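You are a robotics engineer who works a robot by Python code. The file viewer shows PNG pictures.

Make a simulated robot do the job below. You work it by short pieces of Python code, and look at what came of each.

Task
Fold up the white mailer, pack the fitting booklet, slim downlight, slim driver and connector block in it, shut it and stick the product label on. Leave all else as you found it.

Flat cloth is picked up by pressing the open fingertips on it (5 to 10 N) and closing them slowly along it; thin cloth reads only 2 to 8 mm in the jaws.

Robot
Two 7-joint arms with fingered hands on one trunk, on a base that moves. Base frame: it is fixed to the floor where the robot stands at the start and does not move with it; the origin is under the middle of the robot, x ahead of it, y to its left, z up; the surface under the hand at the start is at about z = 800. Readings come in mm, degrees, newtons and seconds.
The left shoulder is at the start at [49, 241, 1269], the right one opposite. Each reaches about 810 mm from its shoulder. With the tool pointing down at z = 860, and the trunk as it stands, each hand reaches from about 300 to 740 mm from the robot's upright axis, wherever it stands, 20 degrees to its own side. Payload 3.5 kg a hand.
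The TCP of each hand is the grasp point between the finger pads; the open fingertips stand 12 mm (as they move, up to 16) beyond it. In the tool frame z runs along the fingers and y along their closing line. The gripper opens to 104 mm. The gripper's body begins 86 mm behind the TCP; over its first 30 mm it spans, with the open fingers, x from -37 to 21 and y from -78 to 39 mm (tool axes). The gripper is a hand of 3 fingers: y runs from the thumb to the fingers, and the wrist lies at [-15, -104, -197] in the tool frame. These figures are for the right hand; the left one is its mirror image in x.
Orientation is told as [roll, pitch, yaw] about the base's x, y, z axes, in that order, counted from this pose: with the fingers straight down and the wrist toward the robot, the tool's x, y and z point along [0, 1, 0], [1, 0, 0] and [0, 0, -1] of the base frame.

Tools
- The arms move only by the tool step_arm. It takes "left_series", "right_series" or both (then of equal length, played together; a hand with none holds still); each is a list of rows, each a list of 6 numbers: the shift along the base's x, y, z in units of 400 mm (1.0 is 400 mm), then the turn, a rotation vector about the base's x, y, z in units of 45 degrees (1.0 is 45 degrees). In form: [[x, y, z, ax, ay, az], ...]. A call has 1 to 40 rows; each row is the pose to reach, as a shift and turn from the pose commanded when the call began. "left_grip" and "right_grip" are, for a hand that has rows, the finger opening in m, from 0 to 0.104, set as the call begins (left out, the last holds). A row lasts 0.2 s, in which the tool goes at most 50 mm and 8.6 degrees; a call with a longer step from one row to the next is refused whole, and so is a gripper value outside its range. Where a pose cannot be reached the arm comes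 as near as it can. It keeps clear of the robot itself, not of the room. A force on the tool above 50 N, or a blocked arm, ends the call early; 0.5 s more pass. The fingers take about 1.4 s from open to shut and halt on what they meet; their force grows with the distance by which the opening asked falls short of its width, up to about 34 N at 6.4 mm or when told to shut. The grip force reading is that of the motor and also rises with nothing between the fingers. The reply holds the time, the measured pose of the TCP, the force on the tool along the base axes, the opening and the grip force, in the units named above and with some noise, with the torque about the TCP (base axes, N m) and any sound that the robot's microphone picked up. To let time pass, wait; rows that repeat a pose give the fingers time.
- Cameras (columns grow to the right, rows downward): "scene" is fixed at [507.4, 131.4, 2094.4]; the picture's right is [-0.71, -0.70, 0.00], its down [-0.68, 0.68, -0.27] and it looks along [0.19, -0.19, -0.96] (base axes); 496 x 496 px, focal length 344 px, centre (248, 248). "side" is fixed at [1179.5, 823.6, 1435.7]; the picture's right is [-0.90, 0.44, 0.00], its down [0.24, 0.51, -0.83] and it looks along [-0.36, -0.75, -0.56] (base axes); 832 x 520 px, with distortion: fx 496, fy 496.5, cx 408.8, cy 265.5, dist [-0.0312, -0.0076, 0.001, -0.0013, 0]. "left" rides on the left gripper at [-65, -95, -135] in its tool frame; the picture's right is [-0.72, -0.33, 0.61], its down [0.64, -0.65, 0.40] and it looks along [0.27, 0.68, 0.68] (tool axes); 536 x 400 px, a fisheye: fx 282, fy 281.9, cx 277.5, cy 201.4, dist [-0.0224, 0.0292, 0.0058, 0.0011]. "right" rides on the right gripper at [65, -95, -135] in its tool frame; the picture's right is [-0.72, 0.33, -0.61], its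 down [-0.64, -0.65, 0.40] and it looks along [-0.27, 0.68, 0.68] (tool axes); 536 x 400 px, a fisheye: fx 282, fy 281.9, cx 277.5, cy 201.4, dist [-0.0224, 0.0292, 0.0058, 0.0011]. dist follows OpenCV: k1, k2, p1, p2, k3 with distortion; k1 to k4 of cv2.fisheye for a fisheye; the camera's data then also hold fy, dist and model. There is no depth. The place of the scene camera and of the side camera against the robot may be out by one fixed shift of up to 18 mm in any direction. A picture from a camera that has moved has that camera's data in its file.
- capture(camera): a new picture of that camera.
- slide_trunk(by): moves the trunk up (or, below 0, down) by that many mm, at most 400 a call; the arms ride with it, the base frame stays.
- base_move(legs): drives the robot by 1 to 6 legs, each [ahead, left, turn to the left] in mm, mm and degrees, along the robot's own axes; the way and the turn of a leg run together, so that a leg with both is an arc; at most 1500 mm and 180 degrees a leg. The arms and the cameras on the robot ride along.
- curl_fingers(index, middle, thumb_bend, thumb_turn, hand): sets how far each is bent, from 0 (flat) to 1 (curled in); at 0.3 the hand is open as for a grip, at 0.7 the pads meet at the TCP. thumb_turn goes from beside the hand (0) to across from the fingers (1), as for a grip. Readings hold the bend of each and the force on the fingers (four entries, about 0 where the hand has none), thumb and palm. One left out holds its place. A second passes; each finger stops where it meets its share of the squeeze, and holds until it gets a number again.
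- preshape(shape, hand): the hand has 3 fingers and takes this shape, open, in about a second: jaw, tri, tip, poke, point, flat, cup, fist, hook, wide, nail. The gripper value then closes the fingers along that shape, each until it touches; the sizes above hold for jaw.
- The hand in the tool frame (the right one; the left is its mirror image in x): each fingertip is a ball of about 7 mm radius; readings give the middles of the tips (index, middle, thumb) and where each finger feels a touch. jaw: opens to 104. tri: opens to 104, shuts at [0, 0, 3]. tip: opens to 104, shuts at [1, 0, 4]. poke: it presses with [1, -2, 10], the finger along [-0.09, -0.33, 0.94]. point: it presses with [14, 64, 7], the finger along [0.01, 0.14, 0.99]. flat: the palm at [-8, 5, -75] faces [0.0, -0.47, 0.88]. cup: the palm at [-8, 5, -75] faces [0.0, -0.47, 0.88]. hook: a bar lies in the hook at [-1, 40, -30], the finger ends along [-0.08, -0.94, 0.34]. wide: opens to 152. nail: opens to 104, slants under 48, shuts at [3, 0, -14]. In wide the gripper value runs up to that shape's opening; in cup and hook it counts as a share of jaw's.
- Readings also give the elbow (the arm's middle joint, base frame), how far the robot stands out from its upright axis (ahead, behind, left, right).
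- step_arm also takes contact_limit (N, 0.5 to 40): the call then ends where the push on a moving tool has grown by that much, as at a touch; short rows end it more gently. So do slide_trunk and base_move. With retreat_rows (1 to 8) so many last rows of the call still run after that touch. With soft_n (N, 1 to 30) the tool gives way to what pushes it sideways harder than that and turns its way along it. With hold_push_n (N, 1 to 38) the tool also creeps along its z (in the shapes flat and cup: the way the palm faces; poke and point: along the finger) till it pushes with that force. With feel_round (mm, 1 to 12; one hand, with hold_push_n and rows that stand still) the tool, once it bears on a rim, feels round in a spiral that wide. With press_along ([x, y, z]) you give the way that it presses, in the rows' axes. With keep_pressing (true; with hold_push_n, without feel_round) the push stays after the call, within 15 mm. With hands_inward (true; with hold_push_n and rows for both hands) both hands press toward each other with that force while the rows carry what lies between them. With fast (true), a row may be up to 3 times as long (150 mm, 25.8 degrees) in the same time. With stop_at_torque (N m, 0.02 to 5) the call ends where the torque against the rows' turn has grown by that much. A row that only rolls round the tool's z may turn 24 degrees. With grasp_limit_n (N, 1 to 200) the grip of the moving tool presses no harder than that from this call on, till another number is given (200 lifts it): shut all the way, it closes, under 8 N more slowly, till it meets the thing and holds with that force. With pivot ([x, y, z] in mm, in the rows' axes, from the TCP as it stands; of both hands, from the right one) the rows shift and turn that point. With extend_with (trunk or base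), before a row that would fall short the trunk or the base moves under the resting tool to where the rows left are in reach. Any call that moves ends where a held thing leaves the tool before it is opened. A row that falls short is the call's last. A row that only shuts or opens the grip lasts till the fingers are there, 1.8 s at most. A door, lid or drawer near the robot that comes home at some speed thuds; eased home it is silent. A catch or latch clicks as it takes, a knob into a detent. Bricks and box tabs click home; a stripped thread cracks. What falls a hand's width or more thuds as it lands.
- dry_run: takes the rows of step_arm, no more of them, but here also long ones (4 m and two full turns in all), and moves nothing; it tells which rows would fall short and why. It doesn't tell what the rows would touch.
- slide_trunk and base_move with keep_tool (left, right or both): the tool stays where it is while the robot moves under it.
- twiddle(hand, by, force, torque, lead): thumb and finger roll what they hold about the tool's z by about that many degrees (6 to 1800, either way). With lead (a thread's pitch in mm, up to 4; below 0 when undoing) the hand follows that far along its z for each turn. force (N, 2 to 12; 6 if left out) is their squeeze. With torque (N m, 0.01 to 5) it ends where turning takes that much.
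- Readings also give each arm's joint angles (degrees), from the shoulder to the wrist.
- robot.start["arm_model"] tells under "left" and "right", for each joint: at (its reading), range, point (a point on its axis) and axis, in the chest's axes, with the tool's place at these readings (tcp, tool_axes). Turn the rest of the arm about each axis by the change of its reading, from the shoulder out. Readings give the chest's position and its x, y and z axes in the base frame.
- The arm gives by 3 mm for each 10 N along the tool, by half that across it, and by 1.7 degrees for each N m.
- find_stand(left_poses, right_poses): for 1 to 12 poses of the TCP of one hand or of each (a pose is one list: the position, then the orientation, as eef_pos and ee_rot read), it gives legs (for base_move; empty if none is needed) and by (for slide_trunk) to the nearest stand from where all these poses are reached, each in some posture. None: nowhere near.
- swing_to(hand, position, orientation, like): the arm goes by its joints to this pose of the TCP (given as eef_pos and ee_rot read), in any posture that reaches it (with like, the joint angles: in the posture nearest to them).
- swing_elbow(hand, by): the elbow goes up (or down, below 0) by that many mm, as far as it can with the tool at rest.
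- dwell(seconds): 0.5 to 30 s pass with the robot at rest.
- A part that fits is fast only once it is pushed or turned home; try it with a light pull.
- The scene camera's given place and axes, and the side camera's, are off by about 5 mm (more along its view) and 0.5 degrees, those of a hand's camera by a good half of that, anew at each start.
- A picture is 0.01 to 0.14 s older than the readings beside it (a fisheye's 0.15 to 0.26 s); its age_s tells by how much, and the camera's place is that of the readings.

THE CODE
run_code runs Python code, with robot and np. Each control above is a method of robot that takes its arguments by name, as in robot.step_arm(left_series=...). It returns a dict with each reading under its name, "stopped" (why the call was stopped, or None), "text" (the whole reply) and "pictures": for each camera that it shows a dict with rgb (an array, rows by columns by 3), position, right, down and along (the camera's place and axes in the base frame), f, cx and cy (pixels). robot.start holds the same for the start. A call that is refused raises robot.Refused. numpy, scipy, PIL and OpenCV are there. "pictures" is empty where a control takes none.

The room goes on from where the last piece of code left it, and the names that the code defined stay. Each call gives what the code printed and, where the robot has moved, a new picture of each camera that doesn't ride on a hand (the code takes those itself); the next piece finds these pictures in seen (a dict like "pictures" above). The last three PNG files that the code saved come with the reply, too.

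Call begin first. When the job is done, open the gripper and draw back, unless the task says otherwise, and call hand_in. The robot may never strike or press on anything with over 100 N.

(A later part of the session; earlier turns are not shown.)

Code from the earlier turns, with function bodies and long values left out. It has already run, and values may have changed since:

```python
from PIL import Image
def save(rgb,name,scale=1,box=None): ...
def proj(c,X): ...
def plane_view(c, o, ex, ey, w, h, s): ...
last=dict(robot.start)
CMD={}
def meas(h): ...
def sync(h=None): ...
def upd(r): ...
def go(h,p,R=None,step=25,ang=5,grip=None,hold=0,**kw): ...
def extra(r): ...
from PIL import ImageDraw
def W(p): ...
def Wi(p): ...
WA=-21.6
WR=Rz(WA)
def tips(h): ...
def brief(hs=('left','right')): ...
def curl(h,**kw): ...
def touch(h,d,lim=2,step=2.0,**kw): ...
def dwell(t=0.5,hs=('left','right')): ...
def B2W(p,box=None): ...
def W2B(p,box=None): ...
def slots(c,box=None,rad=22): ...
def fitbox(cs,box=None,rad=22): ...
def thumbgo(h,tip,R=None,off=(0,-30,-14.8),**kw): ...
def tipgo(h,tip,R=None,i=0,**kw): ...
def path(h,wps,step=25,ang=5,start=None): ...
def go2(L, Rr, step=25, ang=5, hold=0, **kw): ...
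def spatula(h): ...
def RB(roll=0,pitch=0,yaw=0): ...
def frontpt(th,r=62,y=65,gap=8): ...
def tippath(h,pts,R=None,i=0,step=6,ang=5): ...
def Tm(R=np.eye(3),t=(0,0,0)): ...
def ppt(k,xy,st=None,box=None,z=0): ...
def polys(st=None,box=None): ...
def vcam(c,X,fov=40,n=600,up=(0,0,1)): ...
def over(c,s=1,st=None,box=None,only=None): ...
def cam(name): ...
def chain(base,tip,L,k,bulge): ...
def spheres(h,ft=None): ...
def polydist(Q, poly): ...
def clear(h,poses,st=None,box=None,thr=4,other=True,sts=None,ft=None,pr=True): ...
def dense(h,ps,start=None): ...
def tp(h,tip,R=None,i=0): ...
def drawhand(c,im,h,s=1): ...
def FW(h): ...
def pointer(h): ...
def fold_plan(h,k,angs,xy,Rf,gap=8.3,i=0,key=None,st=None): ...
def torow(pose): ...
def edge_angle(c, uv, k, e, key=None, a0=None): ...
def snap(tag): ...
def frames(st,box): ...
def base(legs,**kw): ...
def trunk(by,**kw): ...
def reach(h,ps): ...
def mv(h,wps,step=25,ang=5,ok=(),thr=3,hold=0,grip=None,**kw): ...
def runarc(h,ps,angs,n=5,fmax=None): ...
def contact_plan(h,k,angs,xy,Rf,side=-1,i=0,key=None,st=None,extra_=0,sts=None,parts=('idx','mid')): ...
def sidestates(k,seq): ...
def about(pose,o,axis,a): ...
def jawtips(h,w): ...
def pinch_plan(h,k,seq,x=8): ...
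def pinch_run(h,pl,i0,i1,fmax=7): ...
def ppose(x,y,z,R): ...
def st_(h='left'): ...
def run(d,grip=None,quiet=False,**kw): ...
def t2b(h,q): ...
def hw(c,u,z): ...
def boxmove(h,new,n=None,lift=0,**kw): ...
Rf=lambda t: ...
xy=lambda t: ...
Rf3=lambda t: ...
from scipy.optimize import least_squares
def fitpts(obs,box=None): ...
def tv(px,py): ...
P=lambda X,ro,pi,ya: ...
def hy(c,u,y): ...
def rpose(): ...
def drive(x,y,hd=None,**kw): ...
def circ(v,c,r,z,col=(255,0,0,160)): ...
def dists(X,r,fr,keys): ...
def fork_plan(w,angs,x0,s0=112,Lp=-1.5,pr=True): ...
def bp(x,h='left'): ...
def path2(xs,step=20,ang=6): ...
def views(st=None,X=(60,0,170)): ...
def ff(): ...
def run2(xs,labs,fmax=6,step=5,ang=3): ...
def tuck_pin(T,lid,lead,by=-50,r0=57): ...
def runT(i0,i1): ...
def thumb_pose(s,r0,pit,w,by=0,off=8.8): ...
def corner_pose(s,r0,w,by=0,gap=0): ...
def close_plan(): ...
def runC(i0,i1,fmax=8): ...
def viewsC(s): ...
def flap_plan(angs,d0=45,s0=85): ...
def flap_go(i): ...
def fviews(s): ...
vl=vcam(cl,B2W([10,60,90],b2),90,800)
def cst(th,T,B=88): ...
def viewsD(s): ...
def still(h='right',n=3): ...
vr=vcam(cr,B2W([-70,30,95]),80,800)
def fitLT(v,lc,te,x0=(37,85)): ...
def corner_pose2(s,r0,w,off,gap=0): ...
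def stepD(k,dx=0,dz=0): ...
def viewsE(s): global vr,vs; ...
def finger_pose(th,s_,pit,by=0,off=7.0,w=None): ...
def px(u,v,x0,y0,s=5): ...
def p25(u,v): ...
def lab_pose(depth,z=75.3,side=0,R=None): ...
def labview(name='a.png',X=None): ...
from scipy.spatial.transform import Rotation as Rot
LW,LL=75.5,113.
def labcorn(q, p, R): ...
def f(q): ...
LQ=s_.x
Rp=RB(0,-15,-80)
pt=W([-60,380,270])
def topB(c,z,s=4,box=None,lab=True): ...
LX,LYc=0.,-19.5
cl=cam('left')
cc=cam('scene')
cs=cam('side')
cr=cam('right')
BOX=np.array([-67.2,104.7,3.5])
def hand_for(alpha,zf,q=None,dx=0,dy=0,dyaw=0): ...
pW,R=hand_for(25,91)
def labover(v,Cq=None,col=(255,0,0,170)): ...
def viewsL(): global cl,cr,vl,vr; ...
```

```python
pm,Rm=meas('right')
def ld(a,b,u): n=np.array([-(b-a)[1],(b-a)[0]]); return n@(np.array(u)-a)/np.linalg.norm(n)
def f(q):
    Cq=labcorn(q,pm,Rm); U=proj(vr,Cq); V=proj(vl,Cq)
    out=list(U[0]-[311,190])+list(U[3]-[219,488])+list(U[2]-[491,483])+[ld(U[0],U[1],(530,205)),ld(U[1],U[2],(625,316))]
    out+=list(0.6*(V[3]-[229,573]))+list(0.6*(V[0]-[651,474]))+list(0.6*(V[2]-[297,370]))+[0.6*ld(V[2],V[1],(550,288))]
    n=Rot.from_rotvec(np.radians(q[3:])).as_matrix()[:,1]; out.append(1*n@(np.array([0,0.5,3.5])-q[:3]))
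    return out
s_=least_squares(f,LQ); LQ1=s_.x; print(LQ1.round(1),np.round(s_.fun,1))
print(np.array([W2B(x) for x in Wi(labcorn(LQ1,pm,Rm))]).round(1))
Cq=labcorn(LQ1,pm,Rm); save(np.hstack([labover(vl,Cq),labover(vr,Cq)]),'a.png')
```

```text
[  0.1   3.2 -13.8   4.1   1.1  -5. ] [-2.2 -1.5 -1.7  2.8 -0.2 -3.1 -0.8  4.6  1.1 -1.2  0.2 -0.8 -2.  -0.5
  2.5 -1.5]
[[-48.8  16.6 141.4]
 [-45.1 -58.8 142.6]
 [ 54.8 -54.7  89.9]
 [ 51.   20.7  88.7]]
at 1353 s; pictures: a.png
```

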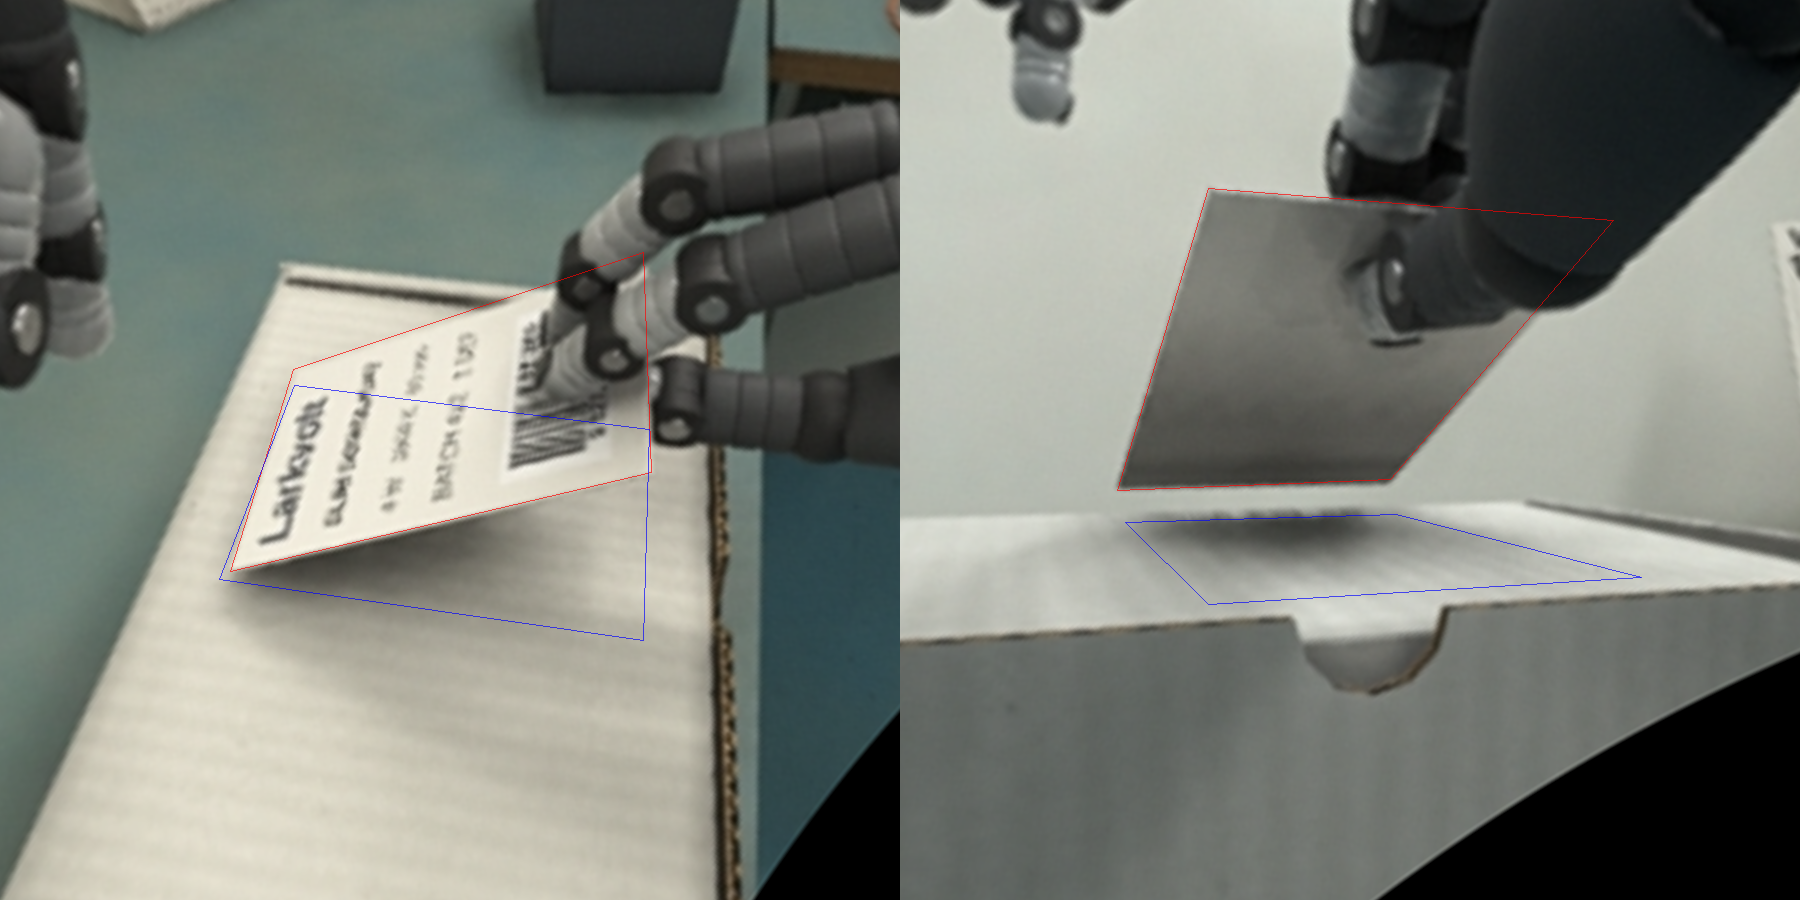

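```python
LQ=LQ1
pW,R=hand_for(27,84.5); print(W2B(pW))
r=go('right',W(pW),R,step=3,ang=1,hold=3)
viewsL(); print(np.array([W2B(x) for x in Wi(labcorn(LQ,*meas('right')))]).round(1))
```

```text
[-32.70033362 -19.66399984 127.44379382]
  right [-99.3, 82.2, 127.4] [10.1, -66.6, -8.9] F [-0.5, 0.1, -0.3] w 0.0 ff [4.0, 2.0, 0.1, 0.0, 5.7, 0.0] tips [[-93.0, 88.2, 130.7], [-93.7, 71.6, 132.5], [-99.1, 83.7, 120.3]]
[[-44.9  17.4 135.7]
 [-44.9 -58.1 135.8]
 [ 55.8 -58.   84.4]
 [ 55.7  17.5  84.4]]
at 1355 s; pictures: scene, side, a.png
```

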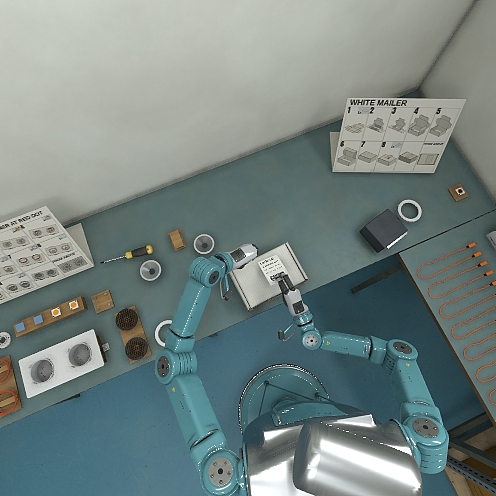

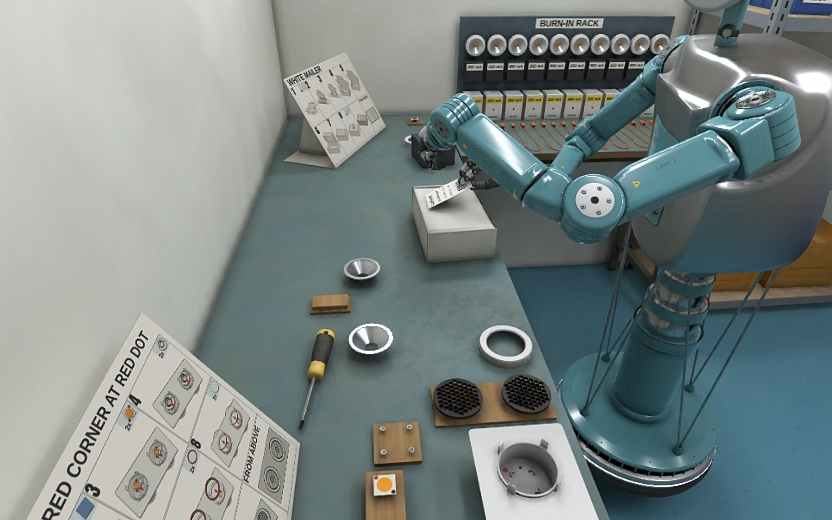

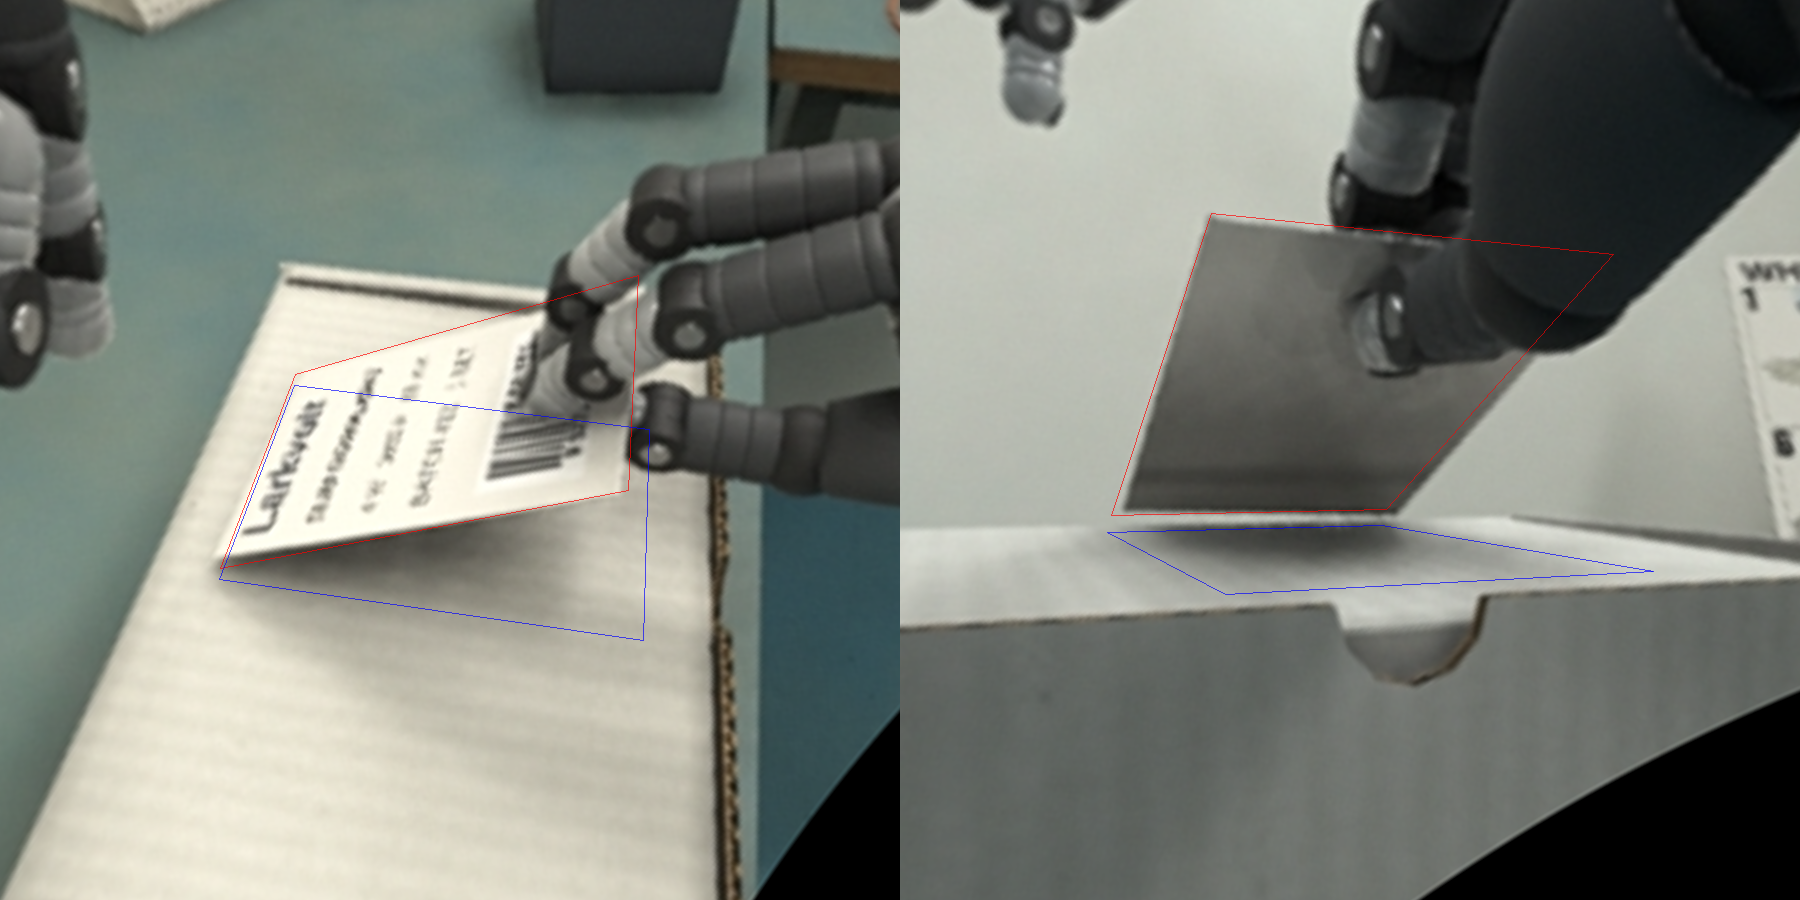

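```python
pW,Rh=hand_for(27,84.5,dy=2.2,dyaw=1.0)
r=go('right',W(pW),Rh,step=2,ang=1,hold=1,quiet=True)
PP=np.array([0,0.5,3.5]); P0=W2B(pW+WR.T@Rh@PP); print(P0)
def pinch_at(alpha,zf=80.2,d=95.7): 
    P=np.array([LX+LL/2-d*np.cos(np.radians(alpha)),P0[1],zf+d*np.sin(np.radians(alpha))]); return (B2W(P)-WR.T@Rh@PP,Rh)
ps=[pinch_at(a) for a in (27,24,21,18.5,16)]
print([W2B(p).round(1) for p,R in ps]); print(clear('right',[(W(ps[-1][0]),Rh)],thr=15,pr=False))
for (p,R) in ps[:3]:
    r=go('right',W(p),R,step=2,hold=2,quiet=True); print(last['right_mean force'],ff(),r['stopped'])
viewsL()
```

```text
[-29.26738786 -19.08504996 126.53637685]
[array([-32.2, -19. , 124.6]), array([-34.3, -19. , 120. ]), array([-36.3, -19. , 115.4]), array([-37.7, -19. , 111.5]), array([-38.9, -19. , 107.5])]
{'L': (14.1, 'thD', 0)}
[-0.22, -0.38, 0.26] l[0.0, 0.0, 0.0] r[4.0, 1.9, 5.8] None
[0.22, -0.27, 0.61] l[0.0, 0.0, 0.0] r[4.1, 2.0, 5.8] None
[-0.68, 0.07, 0.2] l[0.1, 0.0, 0.0] r[3.9, 2.1, 5.9] None
at 1358 s; pictures: scene, side, a.png
```

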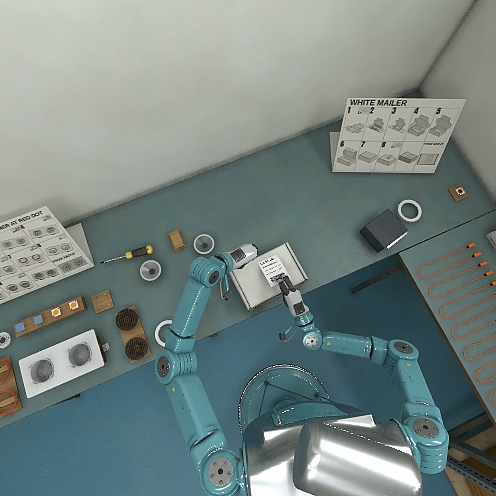

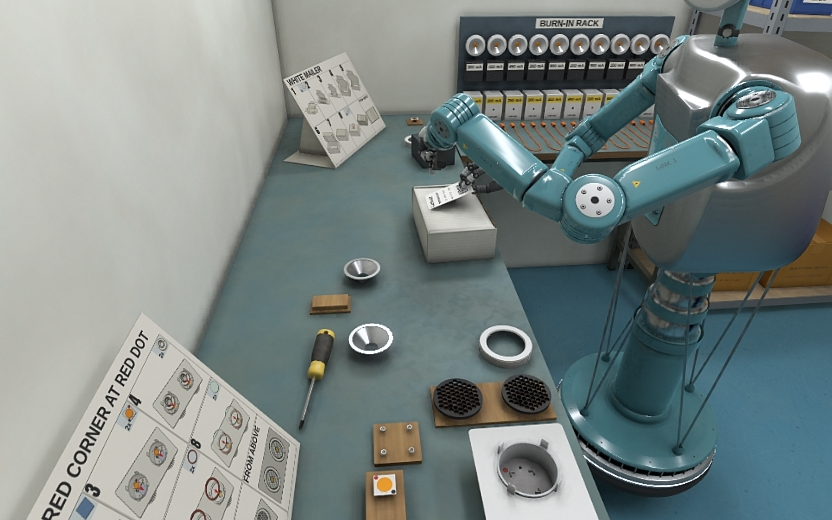

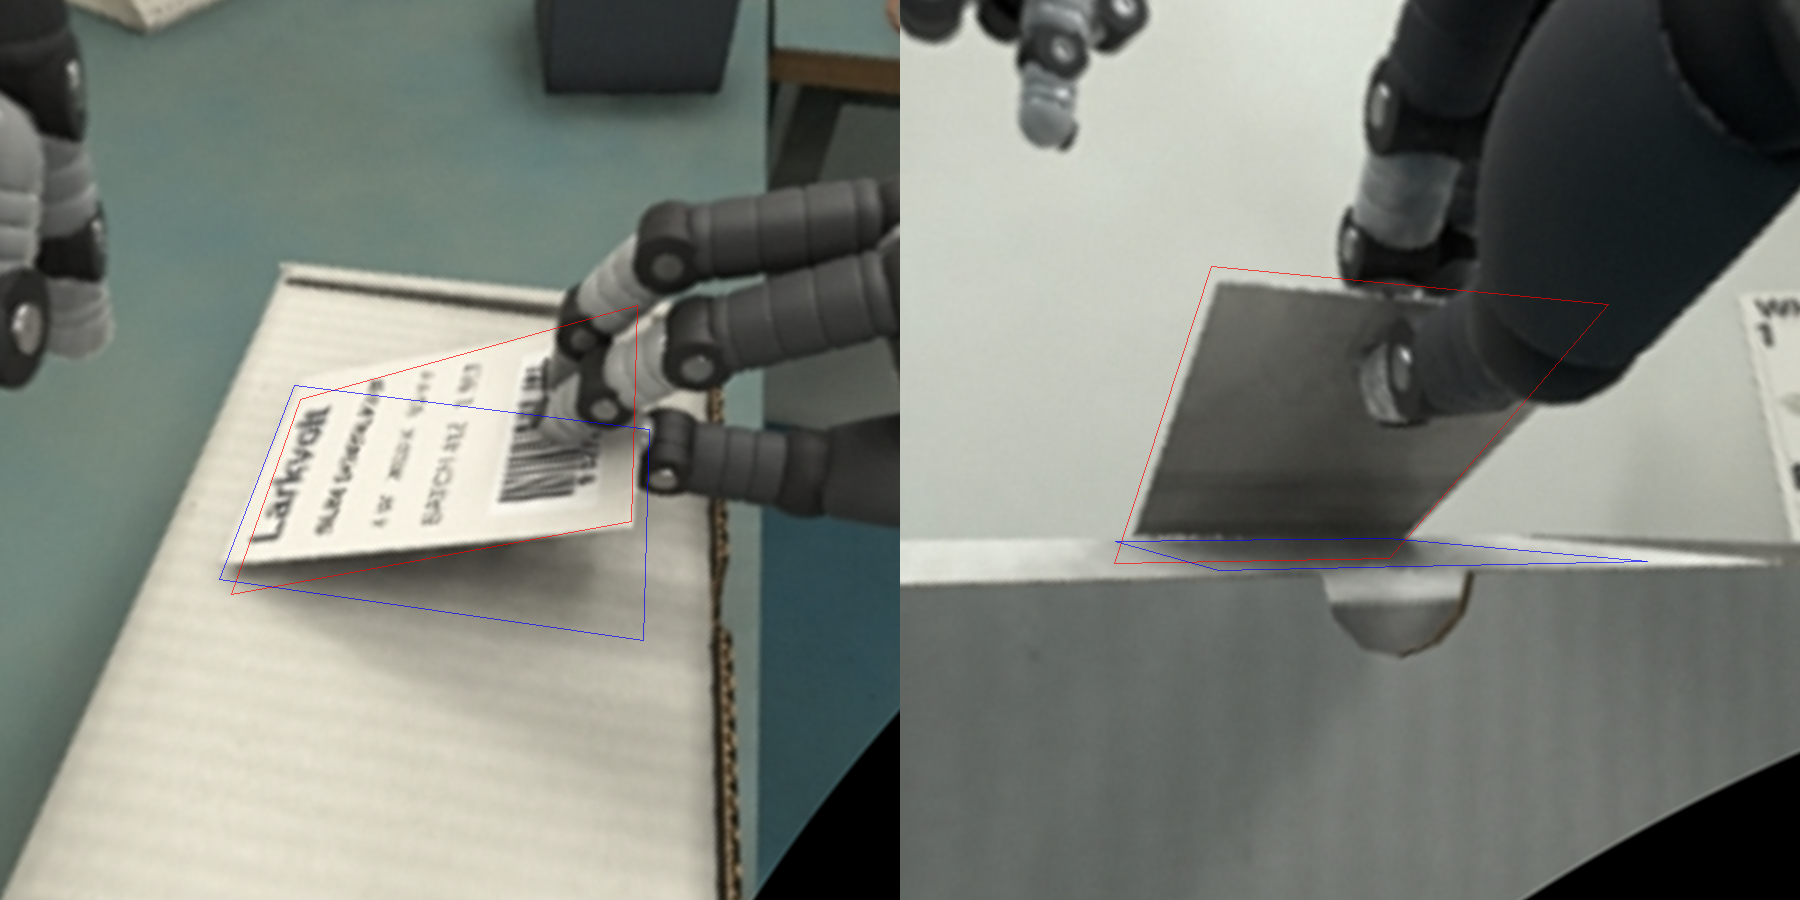

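```python
for a in (18,15):
    p,R=pinch_at(a); r=go('right',W(p),R,step=2,hold=2,quiet=True); print(last['right_mean force'],ff(),r['stopped'])
viewsL()
save(topB(cl,80.3,5),'b.png')
print(tips('right'))
```

```text
[-0.17, 0.22, 0.6] l[0.1, 0.1, 0.0] r[3.9, 2.3, 6.0] None
[-0.01, 0.06, 0.66] l[0.0, 0.0, 0.1] r[4.0, 2.4, 6.1] None
[[ -98.75292025   88.2345837   110.16988812]
 [ -99.24211049   71.55787924  111.97771031]
 [-105.3653384    82.63423318  100.89346639]]
at 1360 s; pictures: scene, side, a.png, b.png
```

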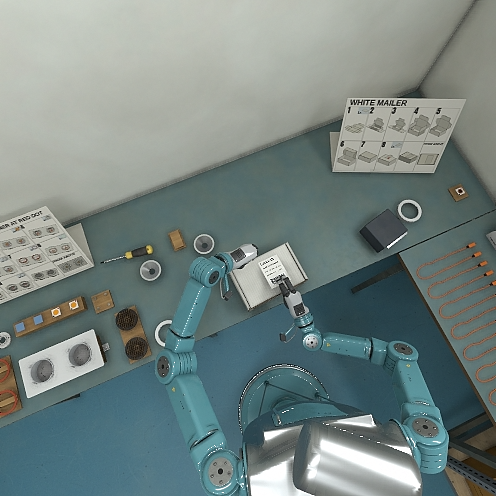

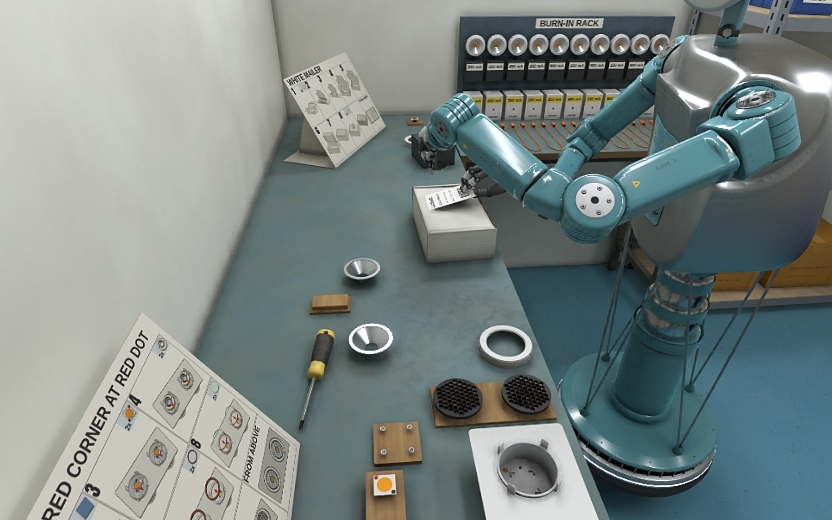

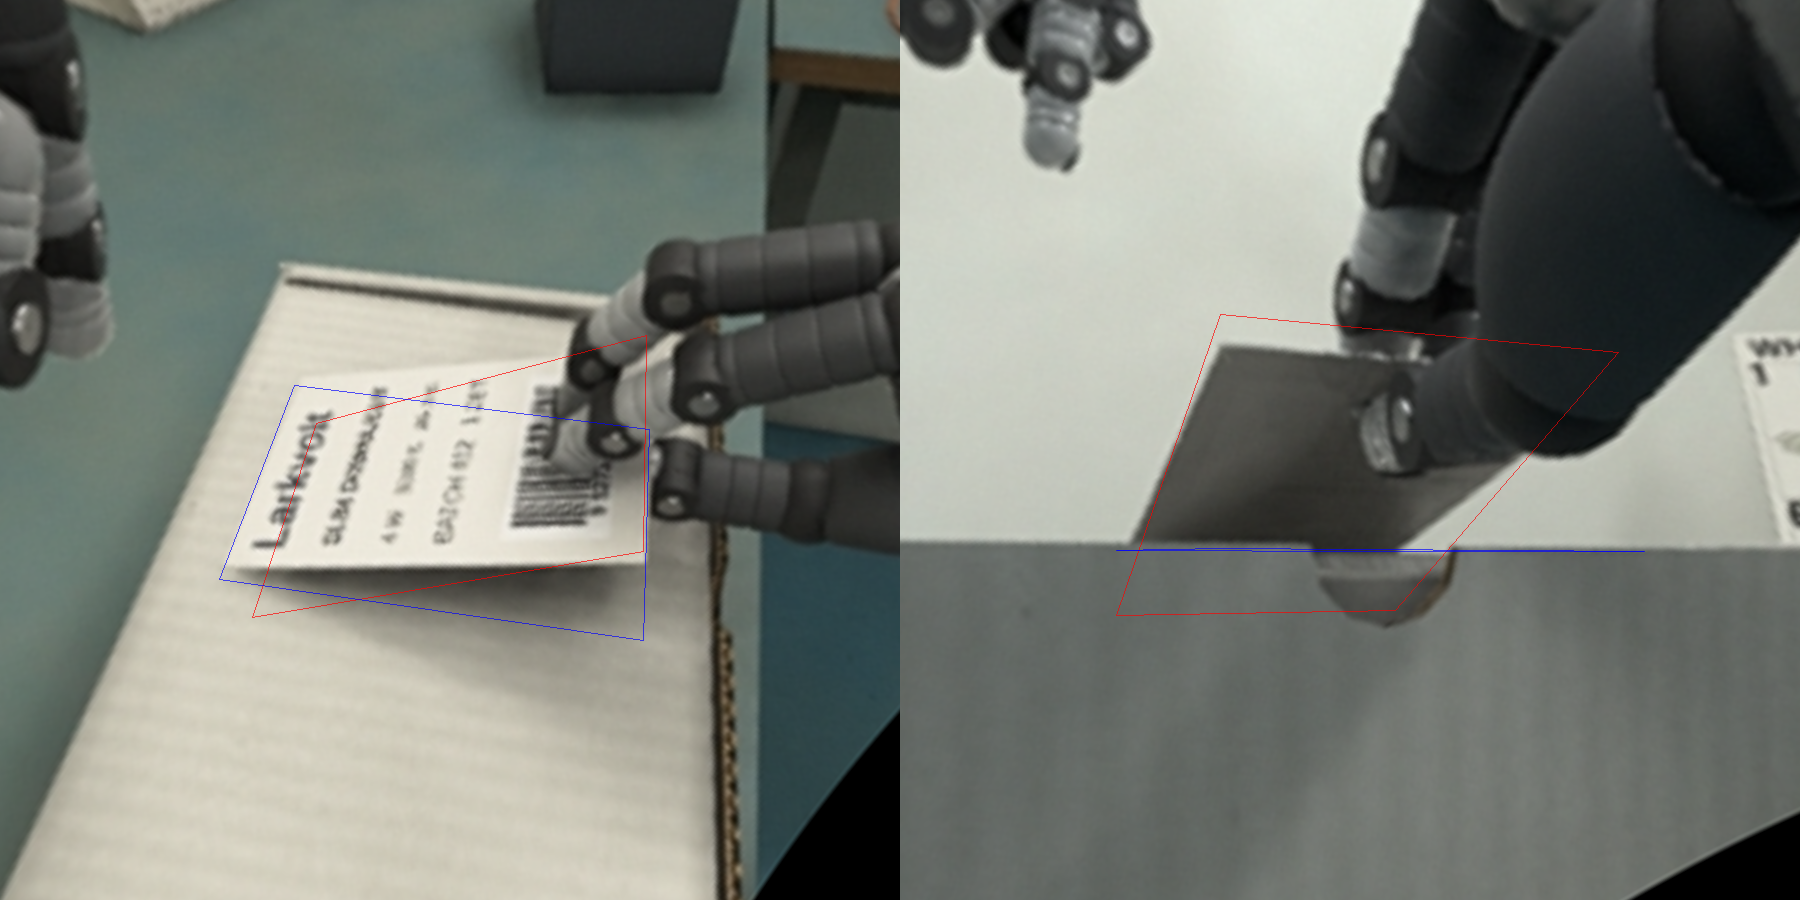

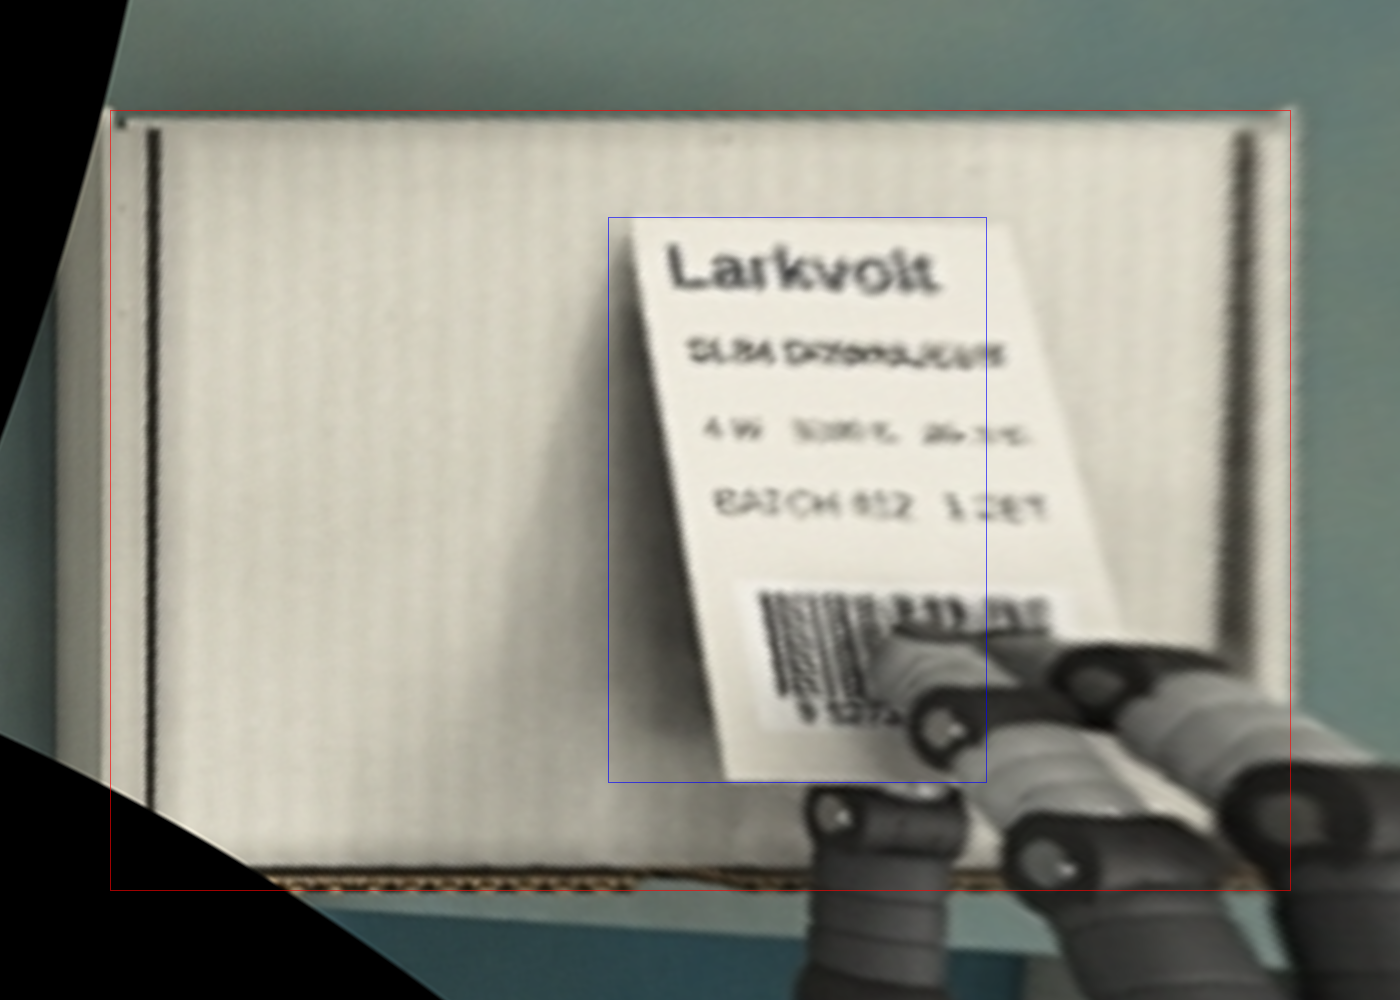

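```python
P0[1]+=3.3
p,R=pinch_at(15); r=go('right',W(p),R,step=1.2,hold=2,quiet=True); print(last['right_mean force'],ff(),r['stopped'])
cl=cam('left'); save(topB(cl,81,5),'b.png')
print(last['left_fingertips'])
tipL=np.array(last['left_fingertips'][0])
def poke_pose(bx,by,zc,R=None):
    R=Rp if R is None else R
    return (B2W([bx,by,zc])-WR.T@R@tipL,R)
pp=poke_pose(45,-19.5,92); print(clear('left',[(W(pp[0]),pp[1])],thr=25,pr=False))
```

```text
[-0.07, 0.04, 0.12] l[0.1, 0.0, 0.0] r[3.9, 2.4, 6.1] None
[[-3.5, 0.0, 3.3], [9.1, -2.7, -47.4], [-5.3, -3.1, -40.7]]
{'L': (5.1, 'idxD', 0)}
at 1361 s; pictures: scene, side, b.png
```

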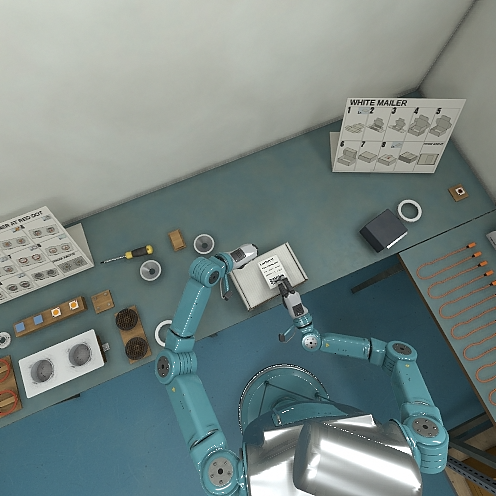

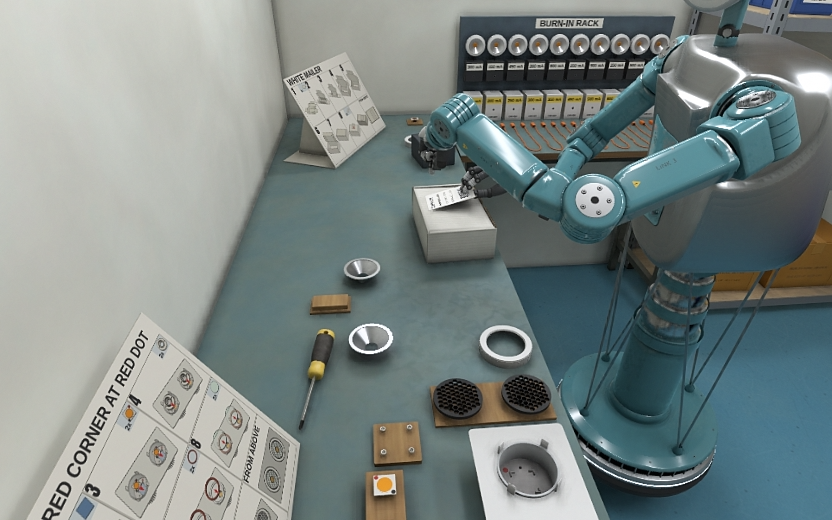

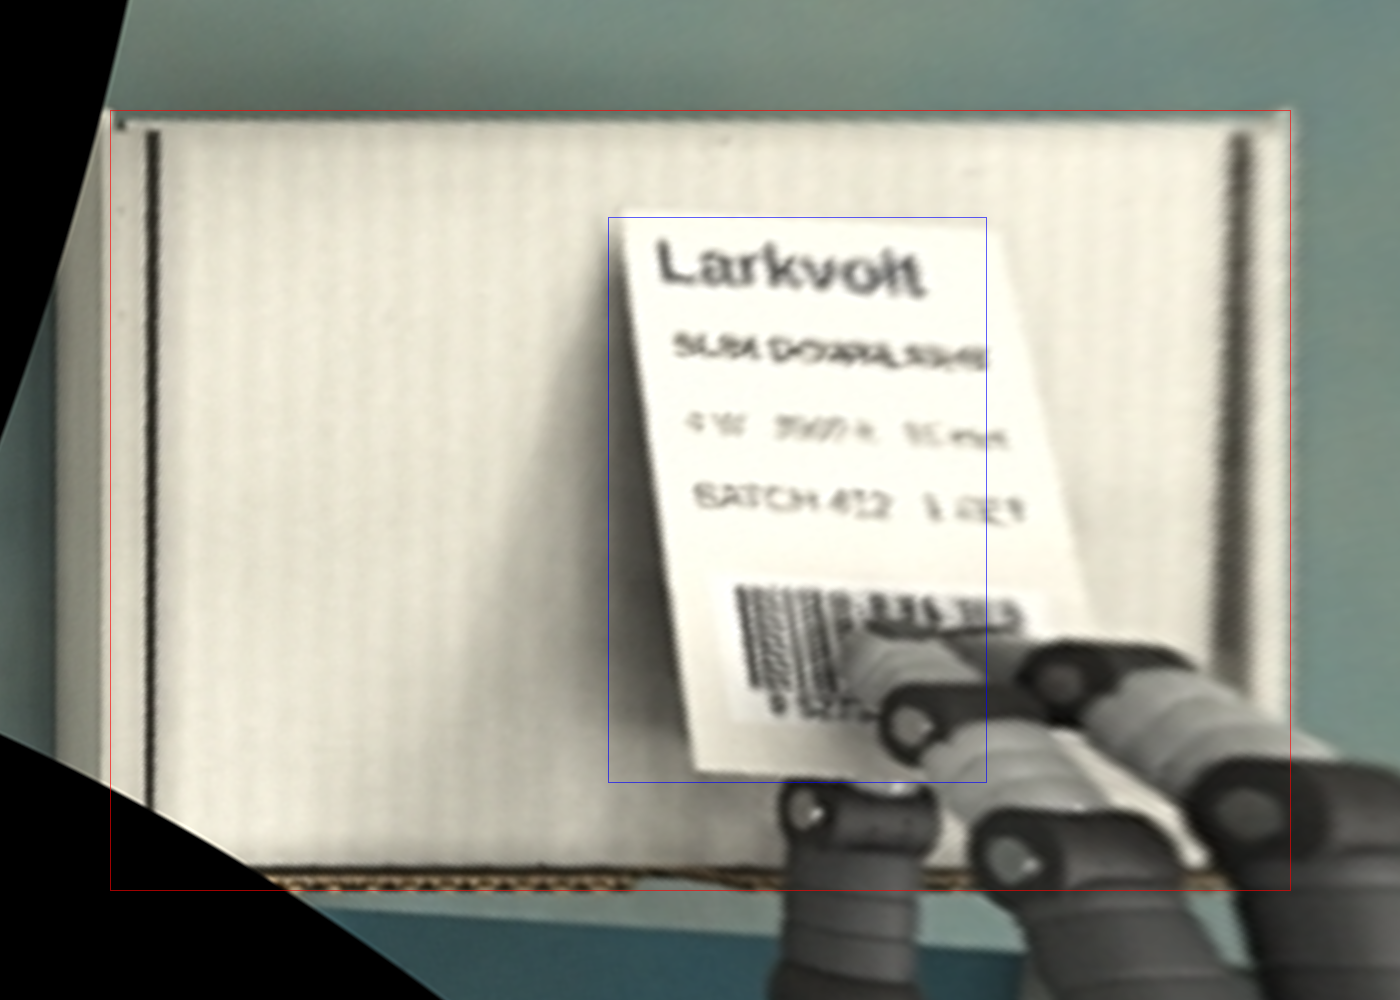

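```python
P0[1]-=3.8
p,R=pinch_at(15); r=go('right',W(p),R,step=1.2,hold=2,quiet=True); print(last['right_mean force'],ff(),r['stopped'])
cl=cam('left'); save(topB(cl,81,5),'b.png'); print([W2B(t).round(1) for t in tips('right')])
```

```text
[-0.17, 0.06, 0.1] l[0.0, 0.0, 0.0] r[3.9, 2.3, 6.0] None
[array([-32.9, -14.7, 110. ]), array([-34.3, -31.3, 111.8]), array([-39.8, -19.9, 100.7])]
at 1363 s; pictures: scene, side, b.png
```

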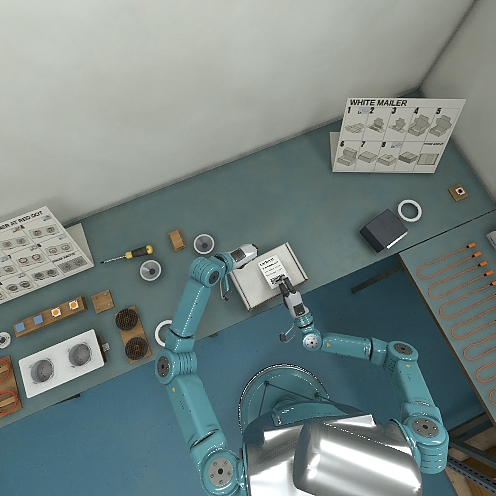

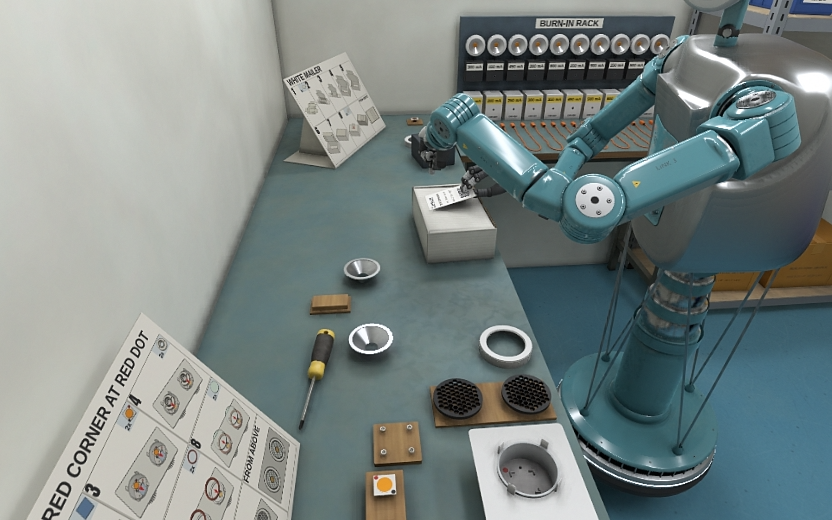

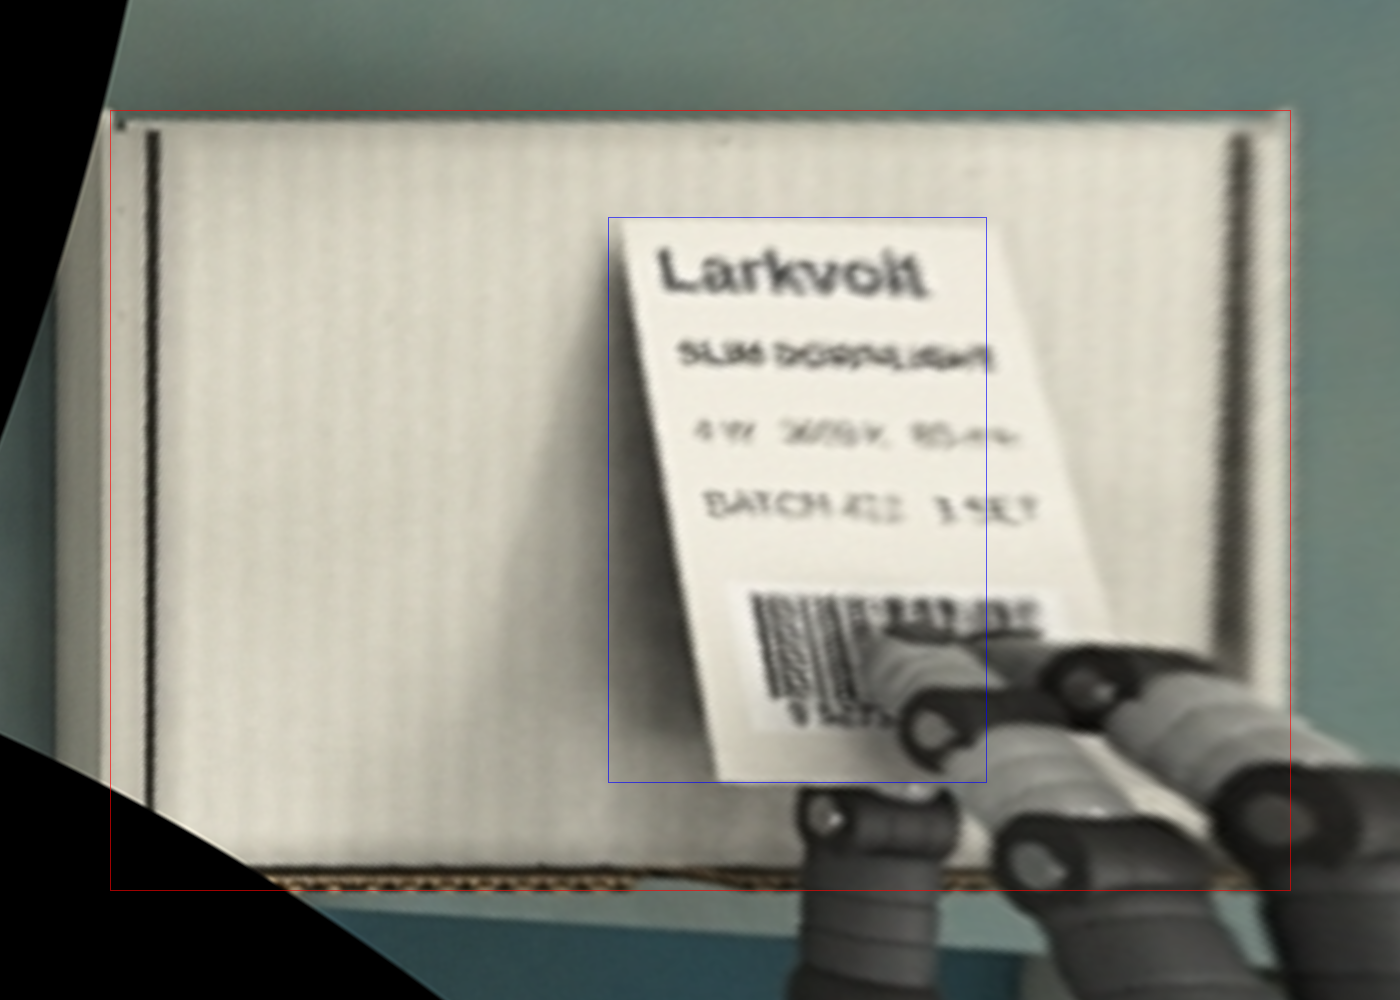

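```python
mv('left',[poke_pose(48,-10,135),poke_pose(47,-21.5,110),poke_pose(47,-21.5,96)],step=10,hold=2)
viewsL(); print(W2B(tips('left')[0]).round(1))
r=run({'left':[CMD['left']]*10},hold_push_n=3,press_along=[0.,0.,-1.],keep_pressing=True)
print(W2B(tips('left')[0]).round(1),last['left_mean force'],last['right_mean force'],ff(),r['stopped']); print(r['text'][:200])
cl=cam('left'); cs=cam('side'); save(np.hstack([labover(vcam(cl,B2W([0,-20,90]),65,900)),vcam(cs,B2W([0,-20,100]),11,900)['rgb']]),'b.png')
```

```text
left [-15.2, 87.6, 101.1] [0.3, -15.0, -75.9] F [-0.1, -0.3, 0.0] w 0.0 ff [0.0, 0.0, 0.0, 0.0, 0.0, 0.0] tips [[-18.3, 85.9, 97.9], [-10.2, 104.2, 146.2], [-23.8, 99.3, 139.6]]
[ 47.6 -21.8  97.9]
  left [-13.8, 87.1, 92.4] [0.3, -15.2, -76.0] F [1.7, -1.1, 3.7] w 0.0 ff [3.0, 0.1, 0.0, 0.0, 0.0, 0.1] tips [[-15.2, 86.1, 89.3], [-8.9, 103.9, 137.5], [-22.5, 99.1, 130.8]]
[ 50.8 -21.7  89.3] [-0.01, -0.22, 1.55] [0.03, -0.07, -0.04] l[3.0, 0.1, 0.0] r[3.7, 2.0, 6.0] None
time: 1368.5
left_eef_pos: [660.0, -131.5, 892.4]
left_ee_rot: [0.3, -15.2, -97.6]
left_ft_force: [1.2, -1.7, 3.7]
left_mean force: [-0.01, -0.22, 1.55]
left_still pressing with: 3
left_wrist_torque:
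at 1368 s; pictures: scene, side, a.png, b.png
```

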